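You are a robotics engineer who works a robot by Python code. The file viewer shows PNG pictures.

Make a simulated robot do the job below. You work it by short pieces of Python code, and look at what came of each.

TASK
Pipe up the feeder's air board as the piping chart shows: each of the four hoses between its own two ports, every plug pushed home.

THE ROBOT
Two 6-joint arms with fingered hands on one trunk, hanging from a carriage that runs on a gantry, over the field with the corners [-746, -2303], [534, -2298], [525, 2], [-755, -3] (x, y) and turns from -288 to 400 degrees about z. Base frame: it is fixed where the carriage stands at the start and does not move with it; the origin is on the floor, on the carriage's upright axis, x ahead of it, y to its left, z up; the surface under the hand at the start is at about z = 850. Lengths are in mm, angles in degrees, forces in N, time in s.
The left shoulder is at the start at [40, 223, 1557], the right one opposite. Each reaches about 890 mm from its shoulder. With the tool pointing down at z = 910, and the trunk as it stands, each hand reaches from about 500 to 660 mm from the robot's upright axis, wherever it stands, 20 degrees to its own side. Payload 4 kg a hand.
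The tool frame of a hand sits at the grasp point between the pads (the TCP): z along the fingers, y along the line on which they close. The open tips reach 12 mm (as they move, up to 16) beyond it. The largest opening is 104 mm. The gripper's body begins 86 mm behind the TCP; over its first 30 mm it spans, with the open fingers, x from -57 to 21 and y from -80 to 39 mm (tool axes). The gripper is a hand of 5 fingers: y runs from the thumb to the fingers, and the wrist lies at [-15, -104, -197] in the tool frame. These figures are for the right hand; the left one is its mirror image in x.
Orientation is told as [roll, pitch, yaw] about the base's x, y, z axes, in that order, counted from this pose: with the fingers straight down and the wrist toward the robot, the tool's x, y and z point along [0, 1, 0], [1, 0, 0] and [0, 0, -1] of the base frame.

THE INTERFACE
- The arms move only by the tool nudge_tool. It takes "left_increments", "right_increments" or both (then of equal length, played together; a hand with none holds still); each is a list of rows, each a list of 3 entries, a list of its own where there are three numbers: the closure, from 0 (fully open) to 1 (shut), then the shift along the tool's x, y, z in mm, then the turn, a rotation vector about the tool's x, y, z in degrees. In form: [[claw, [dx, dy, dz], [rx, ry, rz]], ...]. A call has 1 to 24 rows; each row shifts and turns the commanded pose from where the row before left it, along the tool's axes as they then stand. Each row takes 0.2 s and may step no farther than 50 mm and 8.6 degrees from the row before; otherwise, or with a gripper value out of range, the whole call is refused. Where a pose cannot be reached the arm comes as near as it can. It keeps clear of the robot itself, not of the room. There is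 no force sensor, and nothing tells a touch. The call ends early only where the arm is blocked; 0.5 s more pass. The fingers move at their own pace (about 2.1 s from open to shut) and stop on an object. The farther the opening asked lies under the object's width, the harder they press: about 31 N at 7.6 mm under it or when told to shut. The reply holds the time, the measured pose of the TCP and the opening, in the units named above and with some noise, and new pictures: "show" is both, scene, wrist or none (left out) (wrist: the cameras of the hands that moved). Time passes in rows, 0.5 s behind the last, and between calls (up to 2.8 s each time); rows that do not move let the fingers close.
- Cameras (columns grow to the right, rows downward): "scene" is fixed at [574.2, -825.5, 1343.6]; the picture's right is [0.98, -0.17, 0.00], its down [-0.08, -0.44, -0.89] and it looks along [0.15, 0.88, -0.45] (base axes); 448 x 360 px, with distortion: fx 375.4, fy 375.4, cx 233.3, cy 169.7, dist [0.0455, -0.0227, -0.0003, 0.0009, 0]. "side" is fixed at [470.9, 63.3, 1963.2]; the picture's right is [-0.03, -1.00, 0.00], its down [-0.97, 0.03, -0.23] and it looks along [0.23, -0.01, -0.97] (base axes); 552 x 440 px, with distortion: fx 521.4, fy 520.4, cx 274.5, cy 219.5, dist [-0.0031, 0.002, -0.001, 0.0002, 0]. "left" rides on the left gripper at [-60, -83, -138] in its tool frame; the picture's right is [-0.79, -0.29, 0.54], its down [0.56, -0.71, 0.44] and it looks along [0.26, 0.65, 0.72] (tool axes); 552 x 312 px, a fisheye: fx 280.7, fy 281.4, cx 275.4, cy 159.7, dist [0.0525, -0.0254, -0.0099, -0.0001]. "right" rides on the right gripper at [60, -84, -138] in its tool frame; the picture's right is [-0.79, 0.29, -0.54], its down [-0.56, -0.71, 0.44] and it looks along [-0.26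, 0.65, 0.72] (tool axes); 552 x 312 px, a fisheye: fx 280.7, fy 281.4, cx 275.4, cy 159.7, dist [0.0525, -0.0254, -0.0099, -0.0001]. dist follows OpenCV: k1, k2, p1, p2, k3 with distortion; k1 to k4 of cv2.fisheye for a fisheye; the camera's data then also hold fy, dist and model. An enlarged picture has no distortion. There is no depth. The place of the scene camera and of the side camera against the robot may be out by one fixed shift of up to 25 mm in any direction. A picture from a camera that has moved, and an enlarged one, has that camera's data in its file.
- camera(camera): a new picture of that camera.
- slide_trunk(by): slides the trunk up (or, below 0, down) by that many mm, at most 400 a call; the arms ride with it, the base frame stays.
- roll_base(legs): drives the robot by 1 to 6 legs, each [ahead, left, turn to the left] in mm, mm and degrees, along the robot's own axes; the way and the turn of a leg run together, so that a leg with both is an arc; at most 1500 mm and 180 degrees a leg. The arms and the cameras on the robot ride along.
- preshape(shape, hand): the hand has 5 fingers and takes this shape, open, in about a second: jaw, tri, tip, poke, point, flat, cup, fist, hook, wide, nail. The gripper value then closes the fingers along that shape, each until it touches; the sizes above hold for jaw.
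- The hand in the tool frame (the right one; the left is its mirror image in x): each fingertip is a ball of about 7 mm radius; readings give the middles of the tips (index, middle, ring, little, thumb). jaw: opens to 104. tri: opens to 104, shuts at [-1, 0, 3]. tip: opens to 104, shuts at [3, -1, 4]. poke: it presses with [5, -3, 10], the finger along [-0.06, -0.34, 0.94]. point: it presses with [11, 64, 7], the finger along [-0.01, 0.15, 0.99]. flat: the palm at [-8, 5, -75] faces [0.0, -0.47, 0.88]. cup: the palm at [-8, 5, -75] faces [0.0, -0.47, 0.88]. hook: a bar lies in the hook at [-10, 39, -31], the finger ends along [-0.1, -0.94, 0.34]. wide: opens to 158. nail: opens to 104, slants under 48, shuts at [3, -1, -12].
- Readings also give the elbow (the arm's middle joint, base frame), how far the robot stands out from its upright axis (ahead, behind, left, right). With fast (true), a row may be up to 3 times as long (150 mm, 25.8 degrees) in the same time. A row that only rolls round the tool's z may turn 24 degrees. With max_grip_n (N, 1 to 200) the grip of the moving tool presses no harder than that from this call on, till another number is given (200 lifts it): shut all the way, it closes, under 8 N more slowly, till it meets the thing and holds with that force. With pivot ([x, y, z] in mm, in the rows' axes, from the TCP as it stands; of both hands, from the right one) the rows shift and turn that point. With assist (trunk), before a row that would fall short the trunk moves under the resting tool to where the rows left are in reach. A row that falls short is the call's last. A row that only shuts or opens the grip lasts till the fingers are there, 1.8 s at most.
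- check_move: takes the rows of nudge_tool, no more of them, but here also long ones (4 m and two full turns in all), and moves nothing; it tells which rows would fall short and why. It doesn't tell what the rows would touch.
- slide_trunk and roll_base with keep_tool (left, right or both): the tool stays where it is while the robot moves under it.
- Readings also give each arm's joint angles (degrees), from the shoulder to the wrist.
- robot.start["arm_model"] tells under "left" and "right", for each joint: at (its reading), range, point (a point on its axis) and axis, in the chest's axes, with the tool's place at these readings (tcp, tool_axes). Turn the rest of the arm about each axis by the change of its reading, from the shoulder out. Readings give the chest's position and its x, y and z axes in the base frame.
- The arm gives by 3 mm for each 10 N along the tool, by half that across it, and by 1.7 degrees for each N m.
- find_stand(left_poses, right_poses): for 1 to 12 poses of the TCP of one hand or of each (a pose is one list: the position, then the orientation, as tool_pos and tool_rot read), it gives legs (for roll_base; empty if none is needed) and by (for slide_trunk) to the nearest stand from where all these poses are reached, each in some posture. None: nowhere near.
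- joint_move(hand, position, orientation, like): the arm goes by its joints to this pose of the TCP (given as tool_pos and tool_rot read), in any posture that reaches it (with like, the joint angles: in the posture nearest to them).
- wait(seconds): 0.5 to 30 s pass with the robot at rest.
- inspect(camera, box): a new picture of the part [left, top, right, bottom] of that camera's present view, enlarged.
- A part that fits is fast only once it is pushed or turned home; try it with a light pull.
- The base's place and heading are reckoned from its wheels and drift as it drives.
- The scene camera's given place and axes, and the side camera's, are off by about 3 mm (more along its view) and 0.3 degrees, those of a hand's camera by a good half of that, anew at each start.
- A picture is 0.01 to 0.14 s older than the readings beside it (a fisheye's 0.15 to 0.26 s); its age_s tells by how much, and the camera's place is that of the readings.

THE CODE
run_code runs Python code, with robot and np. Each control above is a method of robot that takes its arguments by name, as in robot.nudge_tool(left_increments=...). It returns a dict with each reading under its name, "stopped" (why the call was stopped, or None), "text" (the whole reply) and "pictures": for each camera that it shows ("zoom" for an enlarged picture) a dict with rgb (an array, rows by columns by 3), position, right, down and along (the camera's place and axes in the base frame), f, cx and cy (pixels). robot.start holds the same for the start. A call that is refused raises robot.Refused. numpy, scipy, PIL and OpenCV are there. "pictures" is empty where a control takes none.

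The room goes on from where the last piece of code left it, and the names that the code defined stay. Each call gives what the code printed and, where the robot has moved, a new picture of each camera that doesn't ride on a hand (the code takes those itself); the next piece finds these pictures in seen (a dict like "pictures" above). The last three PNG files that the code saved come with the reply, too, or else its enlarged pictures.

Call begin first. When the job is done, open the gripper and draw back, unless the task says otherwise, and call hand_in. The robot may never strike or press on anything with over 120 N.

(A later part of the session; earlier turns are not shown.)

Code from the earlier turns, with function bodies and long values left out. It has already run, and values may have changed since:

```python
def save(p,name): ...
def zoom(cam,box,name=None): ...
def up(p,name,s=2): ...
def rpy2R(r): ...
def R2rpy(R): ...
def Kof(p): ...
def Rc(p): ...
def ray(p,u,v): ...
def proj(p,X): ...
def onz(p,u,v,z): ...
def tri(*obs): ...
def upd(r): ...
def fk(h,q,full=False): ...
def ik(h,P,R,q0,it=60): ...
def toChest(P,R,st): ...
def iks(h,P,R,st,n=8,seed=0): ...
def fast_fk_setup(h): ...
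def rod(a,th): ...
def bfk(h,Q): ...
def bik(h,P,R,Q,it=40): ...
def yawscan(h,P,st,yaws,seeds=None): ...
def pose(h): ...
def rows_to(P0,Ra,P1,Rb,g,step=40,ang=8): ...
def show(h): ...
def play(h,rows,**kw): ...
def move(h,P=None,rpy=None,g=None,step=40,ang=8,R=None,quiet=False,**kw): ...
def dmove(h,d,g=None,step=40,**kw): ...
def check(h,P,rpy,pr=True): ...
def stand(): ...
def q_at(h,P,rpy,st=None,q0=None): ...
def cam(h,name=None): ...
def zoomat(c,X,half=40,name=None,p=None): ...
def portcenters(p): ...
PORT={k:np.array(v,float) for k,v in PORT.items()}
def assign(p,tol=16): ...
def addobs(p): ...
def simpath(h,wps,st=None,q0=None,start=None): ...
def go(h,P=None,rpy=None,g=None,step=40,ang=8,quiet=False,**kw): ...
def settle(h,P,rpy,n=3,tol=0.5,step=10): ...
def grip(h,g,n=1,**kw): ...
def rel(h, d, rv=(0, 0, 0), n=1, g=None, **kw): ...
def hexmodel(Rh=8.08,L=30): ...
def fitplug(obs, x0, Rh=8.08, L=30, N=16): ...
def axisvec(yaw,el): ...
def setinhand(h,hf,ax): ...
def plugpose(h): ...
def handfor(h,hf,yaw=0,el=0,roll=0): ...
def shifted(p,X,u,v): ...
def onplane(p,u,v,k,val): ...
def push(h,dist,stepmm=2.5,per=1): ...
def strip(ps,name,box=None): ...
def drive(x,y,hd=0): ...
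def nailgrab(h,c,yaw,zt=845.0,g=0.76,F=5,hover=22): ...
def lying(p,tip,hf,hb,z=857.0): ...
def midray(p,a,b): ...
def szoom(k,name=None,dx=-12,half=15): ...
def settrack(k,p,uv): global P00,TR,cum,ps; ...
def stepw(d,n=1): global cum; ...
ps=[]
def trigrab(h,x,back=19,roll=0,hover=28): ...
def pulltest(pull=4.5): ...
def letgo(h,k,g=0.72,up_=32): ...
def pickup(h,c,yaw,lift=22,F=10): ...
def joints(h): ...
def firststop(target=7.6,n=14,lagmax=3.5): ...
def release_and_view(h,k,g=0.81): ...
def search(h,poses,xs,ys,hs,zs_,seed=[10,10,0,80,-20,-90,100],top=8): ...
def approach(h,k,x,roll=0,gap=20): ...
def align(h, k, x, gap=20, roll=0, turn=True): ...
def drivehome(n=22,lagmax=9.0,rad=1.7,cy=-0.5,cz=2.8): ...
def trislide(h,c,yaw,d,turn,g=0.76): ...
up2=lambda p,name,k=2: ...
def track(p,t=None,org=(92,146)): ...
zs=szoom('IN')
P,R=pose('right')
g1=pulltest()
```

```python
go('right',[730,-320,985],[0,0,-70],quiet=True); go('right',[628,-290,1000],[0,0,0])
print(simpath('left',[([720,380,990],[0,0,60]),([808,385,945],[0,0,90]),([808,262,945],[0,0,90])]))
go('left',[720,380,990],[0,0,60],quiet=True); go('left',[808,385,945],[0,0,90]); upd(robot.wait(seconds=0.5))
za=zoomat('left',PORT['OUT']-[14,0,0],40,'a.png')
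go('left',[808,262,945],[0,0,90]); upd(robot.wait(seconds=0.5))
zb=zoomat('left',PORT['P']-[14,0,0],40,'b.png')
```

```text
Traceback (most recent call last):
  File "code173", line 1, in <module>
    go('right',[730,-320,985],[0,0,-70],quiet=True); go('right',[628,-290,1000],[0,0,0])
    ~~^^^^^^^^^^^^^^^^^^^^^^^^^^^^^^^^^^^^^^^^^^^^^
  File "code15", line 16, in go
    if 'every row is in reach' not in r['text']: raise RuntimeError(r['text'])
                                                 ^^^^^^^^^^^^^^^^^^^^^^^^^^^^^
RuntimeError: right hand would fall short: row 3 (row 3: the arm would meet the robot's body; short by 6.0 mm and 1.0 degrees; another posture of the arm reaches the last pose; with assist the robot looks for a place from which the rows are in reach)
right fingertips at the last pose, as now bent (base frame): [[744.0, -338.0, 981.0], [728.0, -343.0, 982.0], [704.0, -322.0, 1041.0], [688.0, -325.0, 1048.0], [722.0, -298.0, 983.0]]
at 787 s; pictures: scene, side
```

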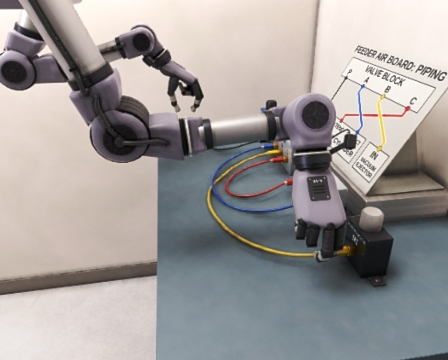

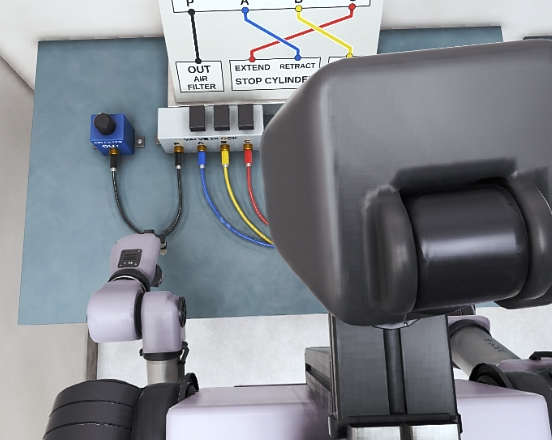

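```python
go('right',[760,-365,965],[0,0,-70],quiet=True); go('right',[700,-350,990],[0,0,-30],quiet=True); go('right',[628,-290,1000],[0,0,0])
print(simpath('left',[([720,380,990],[0,0,60]),([808,385,945],[0,0,90]),([808,285,945],[0,0,90])]))
go('left',[720,380,990],[0,0,60],quiet=True); go('left',[808,385,945],[0,0,90]); upd(robot.wait(seconds=0.5))
za=zoomat('left',PORT['OUT']-[14,0,0],40,'a.png')
go('left',[808,290,945],[0,0,90]); upd(robot.wait(seconds=0.5))
zb=zoomat('left',PORT['P']-[14,0,0],40,'b.png')
```

```text
right t 791.0 [628.0, -290.7, 997.8] [0.1, -0.1, -0.2] open 31.2 q [-33.3, 4.7, 0.0, 139.6, 1.8, -69.1, 4.0] chest [339.5, -8.8, 1438.7] [339.9, -6.2, -0.1]
(True, [-32, -11, 80, -48, -94, 8], [13, 7, 139, -5, -71, 90], 58)
left t 795.1 [807.8, 385.3, 944.8] [0.3, 0.4, 90.0] open 31.6 q [13.1, 2.6, 0.0, 81.2, -34.1, -93.6, 87.0] chest [339.3, -8.7, 1438.7] [339.9, -6.2, -0.1]
left t 796.6 [808.5, 290.6, 945.3] [0.1, -0.4, 89.8] open 31.6 q [12.9, -10.5, 0.0, 80.0, -47.5, -93.7, 89.4] chest [339.5, -8.6, 1438.7] [339.9, -6.2, -0.1]
at 797 s; pictures: scene, side, a.png, b.png
```

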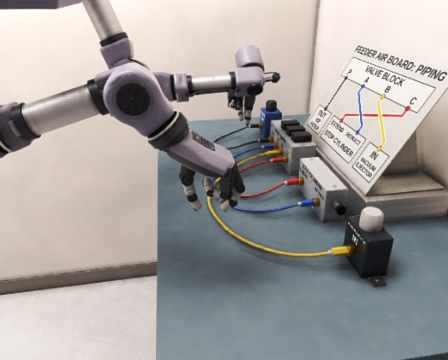

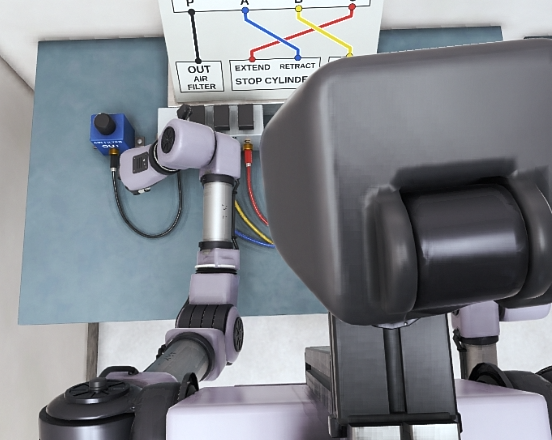

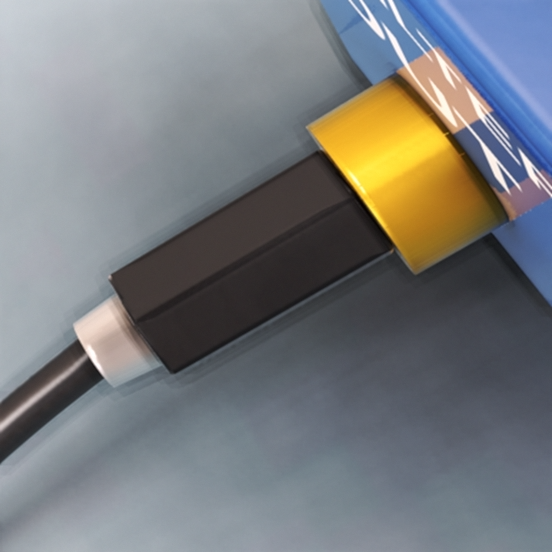

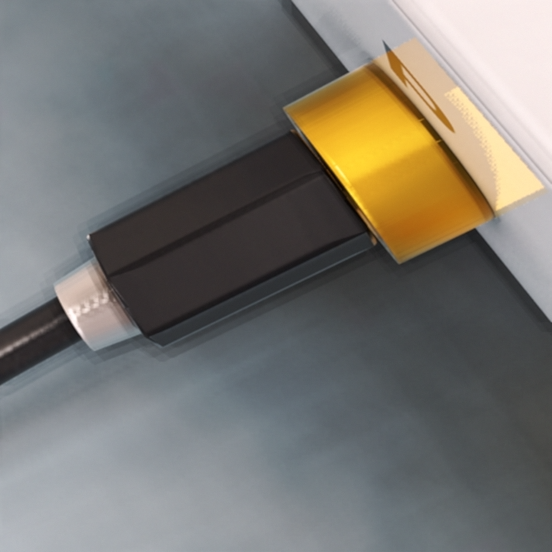

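```python
go('left',[808,305,950],[0,0,90],quiet=True)
drive(340,-180,0)
p=cam('left')
za=zoomat('left',PORT['A']-[14,0,0],36,'a.png',p=p); zb=zoomat('left',PORT['B']-[14,0,0],38,'b.png',p=p); zc=zoomat('left',PORT['C']-[14,0,0],40,'c.png',p=p)
```

```text
left t 800.4 [807.5, 130.3, 949.9] [-0.2, 0.1, 90.4] open 31.6 q [12.9, -8.5, 0.0, 81.6, -45.5, -94.4, 88.8] chest [337.6, -184.7, 1439.7] [342.9, -183.8, 0.0]
right t 800.4 [628.4, -465.4, 999.3] [0.1, -0.1, -0.2] open 31.2 q [-33.2, 4.5, 0.0, 139.5, 1.7, -69.2, 3.9] chest [337.6, -184.7, 1439.7] [342.9, -183.8, 0.0]
at 800 s; pictures: scene, side, a.png, b.png, c.png
```

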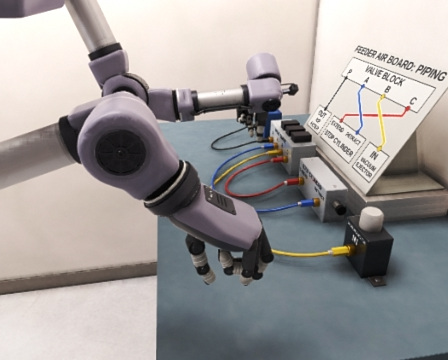

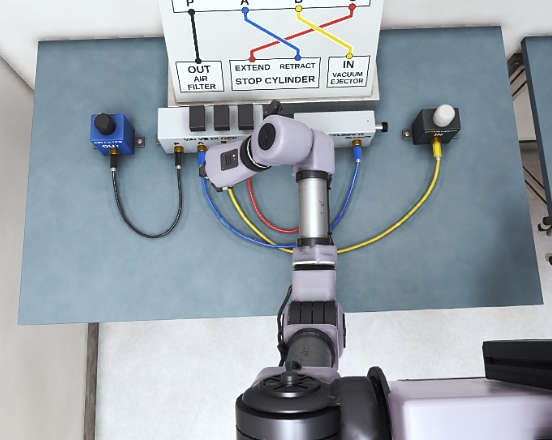

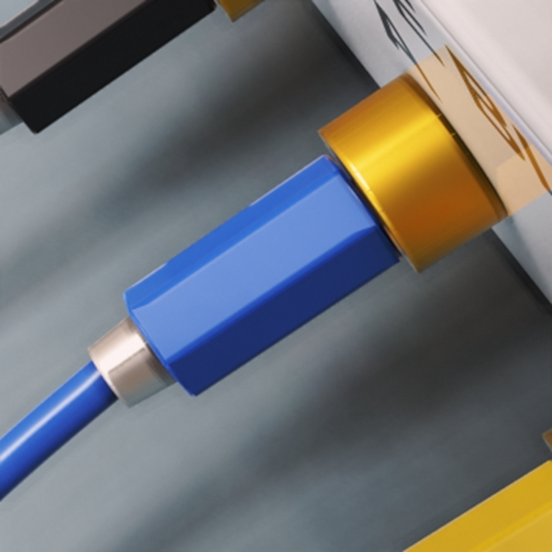

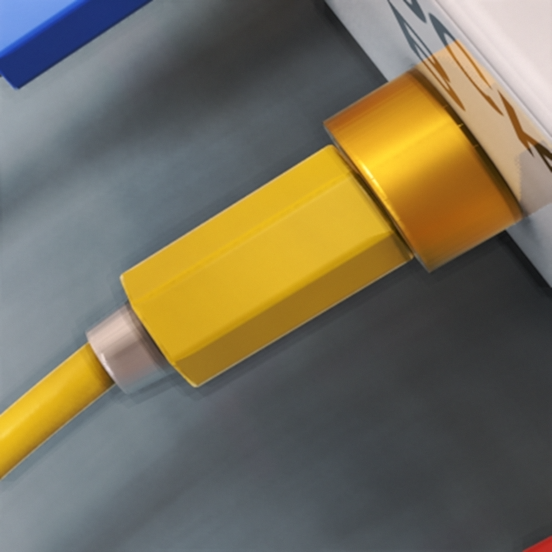

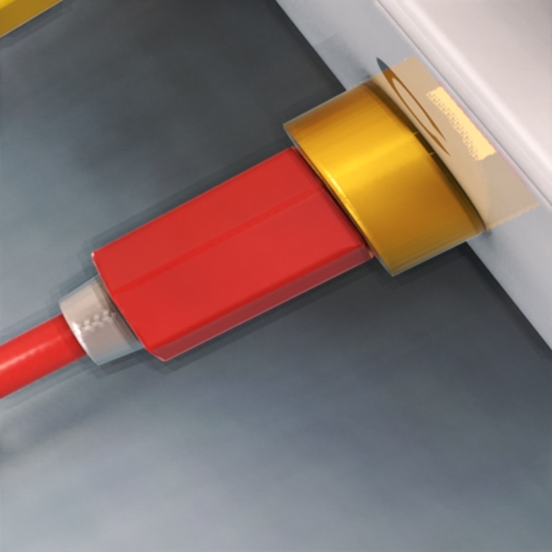

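```python
go('left',[730,160,990],[0,0,55],quiet=True); go('left',[625,100,1005],[0,0,0])
drive(100,-180,0)
for h in ('left','right'):
    upd(robot.preshape(shape='jaw',hand=h)); grip(h,0.0,2)
upd(robot.wait(seconds=3))
zz=[szoom(k,dx=-18,half=18) for k in ('EXT','RET','IN')]; strip(zz,'a.png')
zoom('side',[70,0,490,335],'b.png'); cam('side','c.png')
```

```text
left t 804.3 [624.0, 97.9, 1007.1] [0.3, 0.0, -0.1] open 31.6 q [-34.1, 6.2, 0.0, 141.3, 2.0, -70.1, 5.1] chest [337.7, -184.7, 1439.7] [342.9, -183.8, 0.0]
left t 807.3 [384.0, 103.6, 1008.0] [0.0, 0.0, 0.1] open 31.6 q [-34.2, 6.4, 0.0, 141.3, 2.1, -70.0, 5.4] chest [97.1, -180.2, 1439.6] [97.1, -182.9, 0.0]
right t 807.3 [387.1, -460.7, 999.0] [0.1, -0.1, -0.3] open 31.2 q [-33.2, 4.5, 0.0, 139.5, 1.7, -69.2, 3.9] chest [97.1, -180.2, 1439.6] [97.1, -182.9, 0.0]
left opening 98.5 [[-10.5, 58.1, 3.5], [9.9, 57.9, 4.0], [30.7, 58.9, 1.4], [55.2, 54.8, -17.8], [0.6, -59.5, 0.5]]
right opening 101.0 [[11.1, 57.9, 3.8], [-9.8, 58.5, 3.8], [-31.0, 59.1, 2.0], [-53.9, 51.4, -15.8], [-0.4, -58.8, 2.0]]
at 814 s; pictures: scene, side, a.png, b.png, c.png
```

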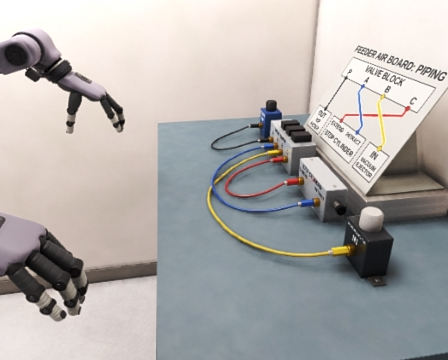

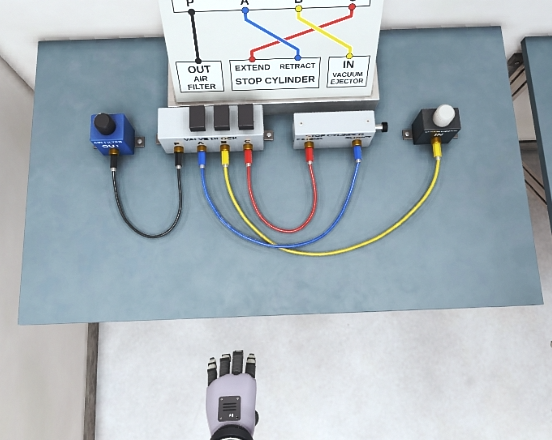

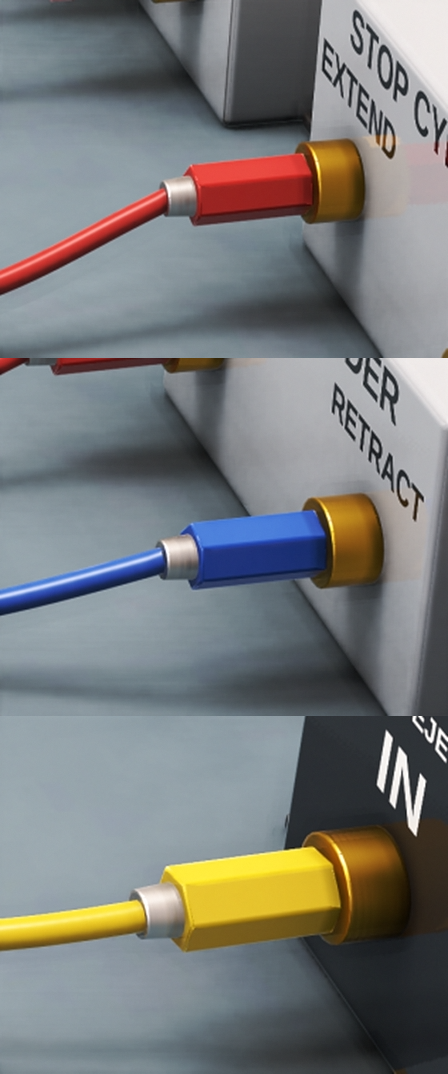

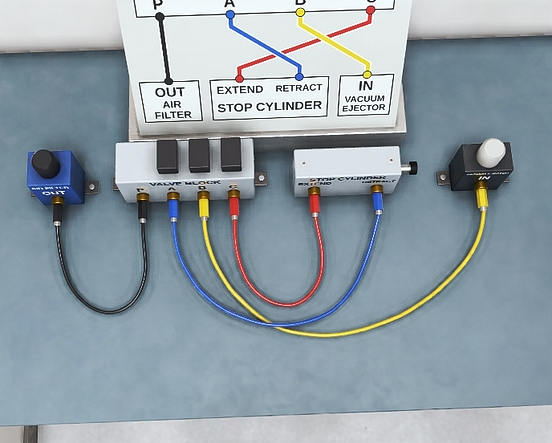

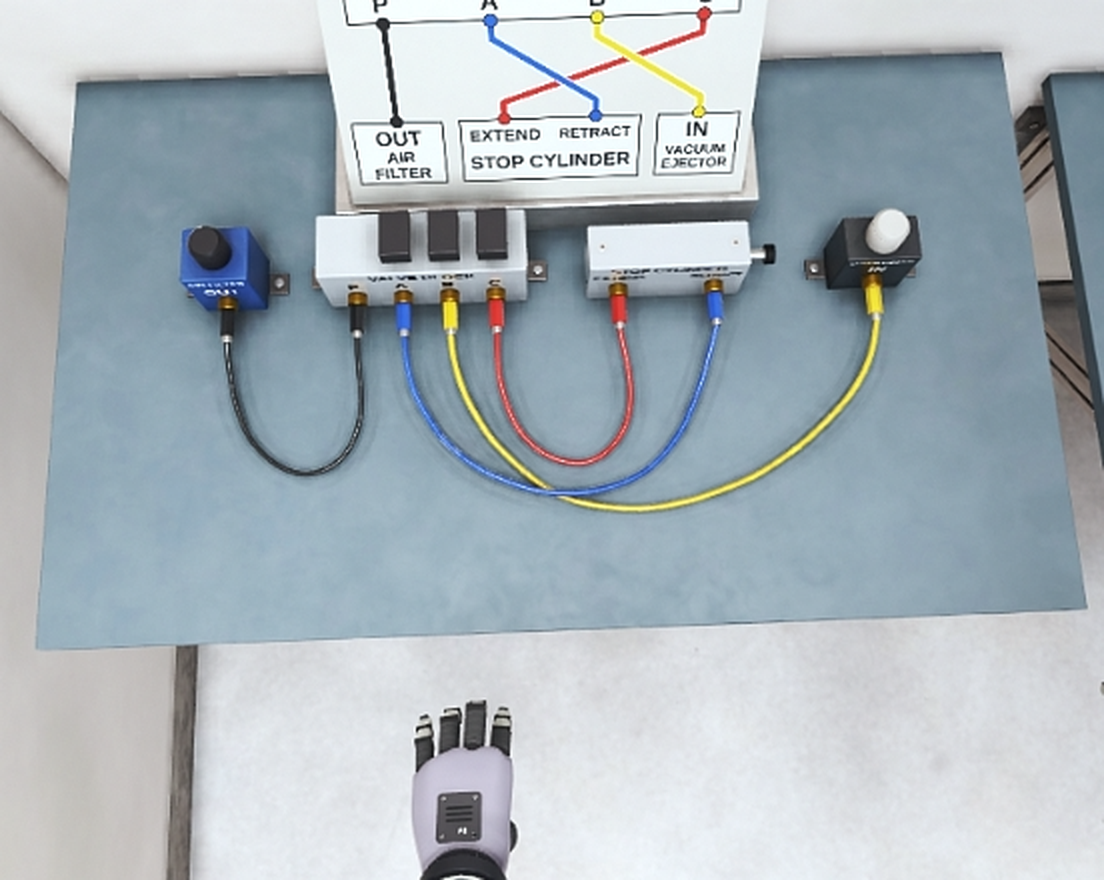

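Request:
hand_in()

```text
Handed in.
```

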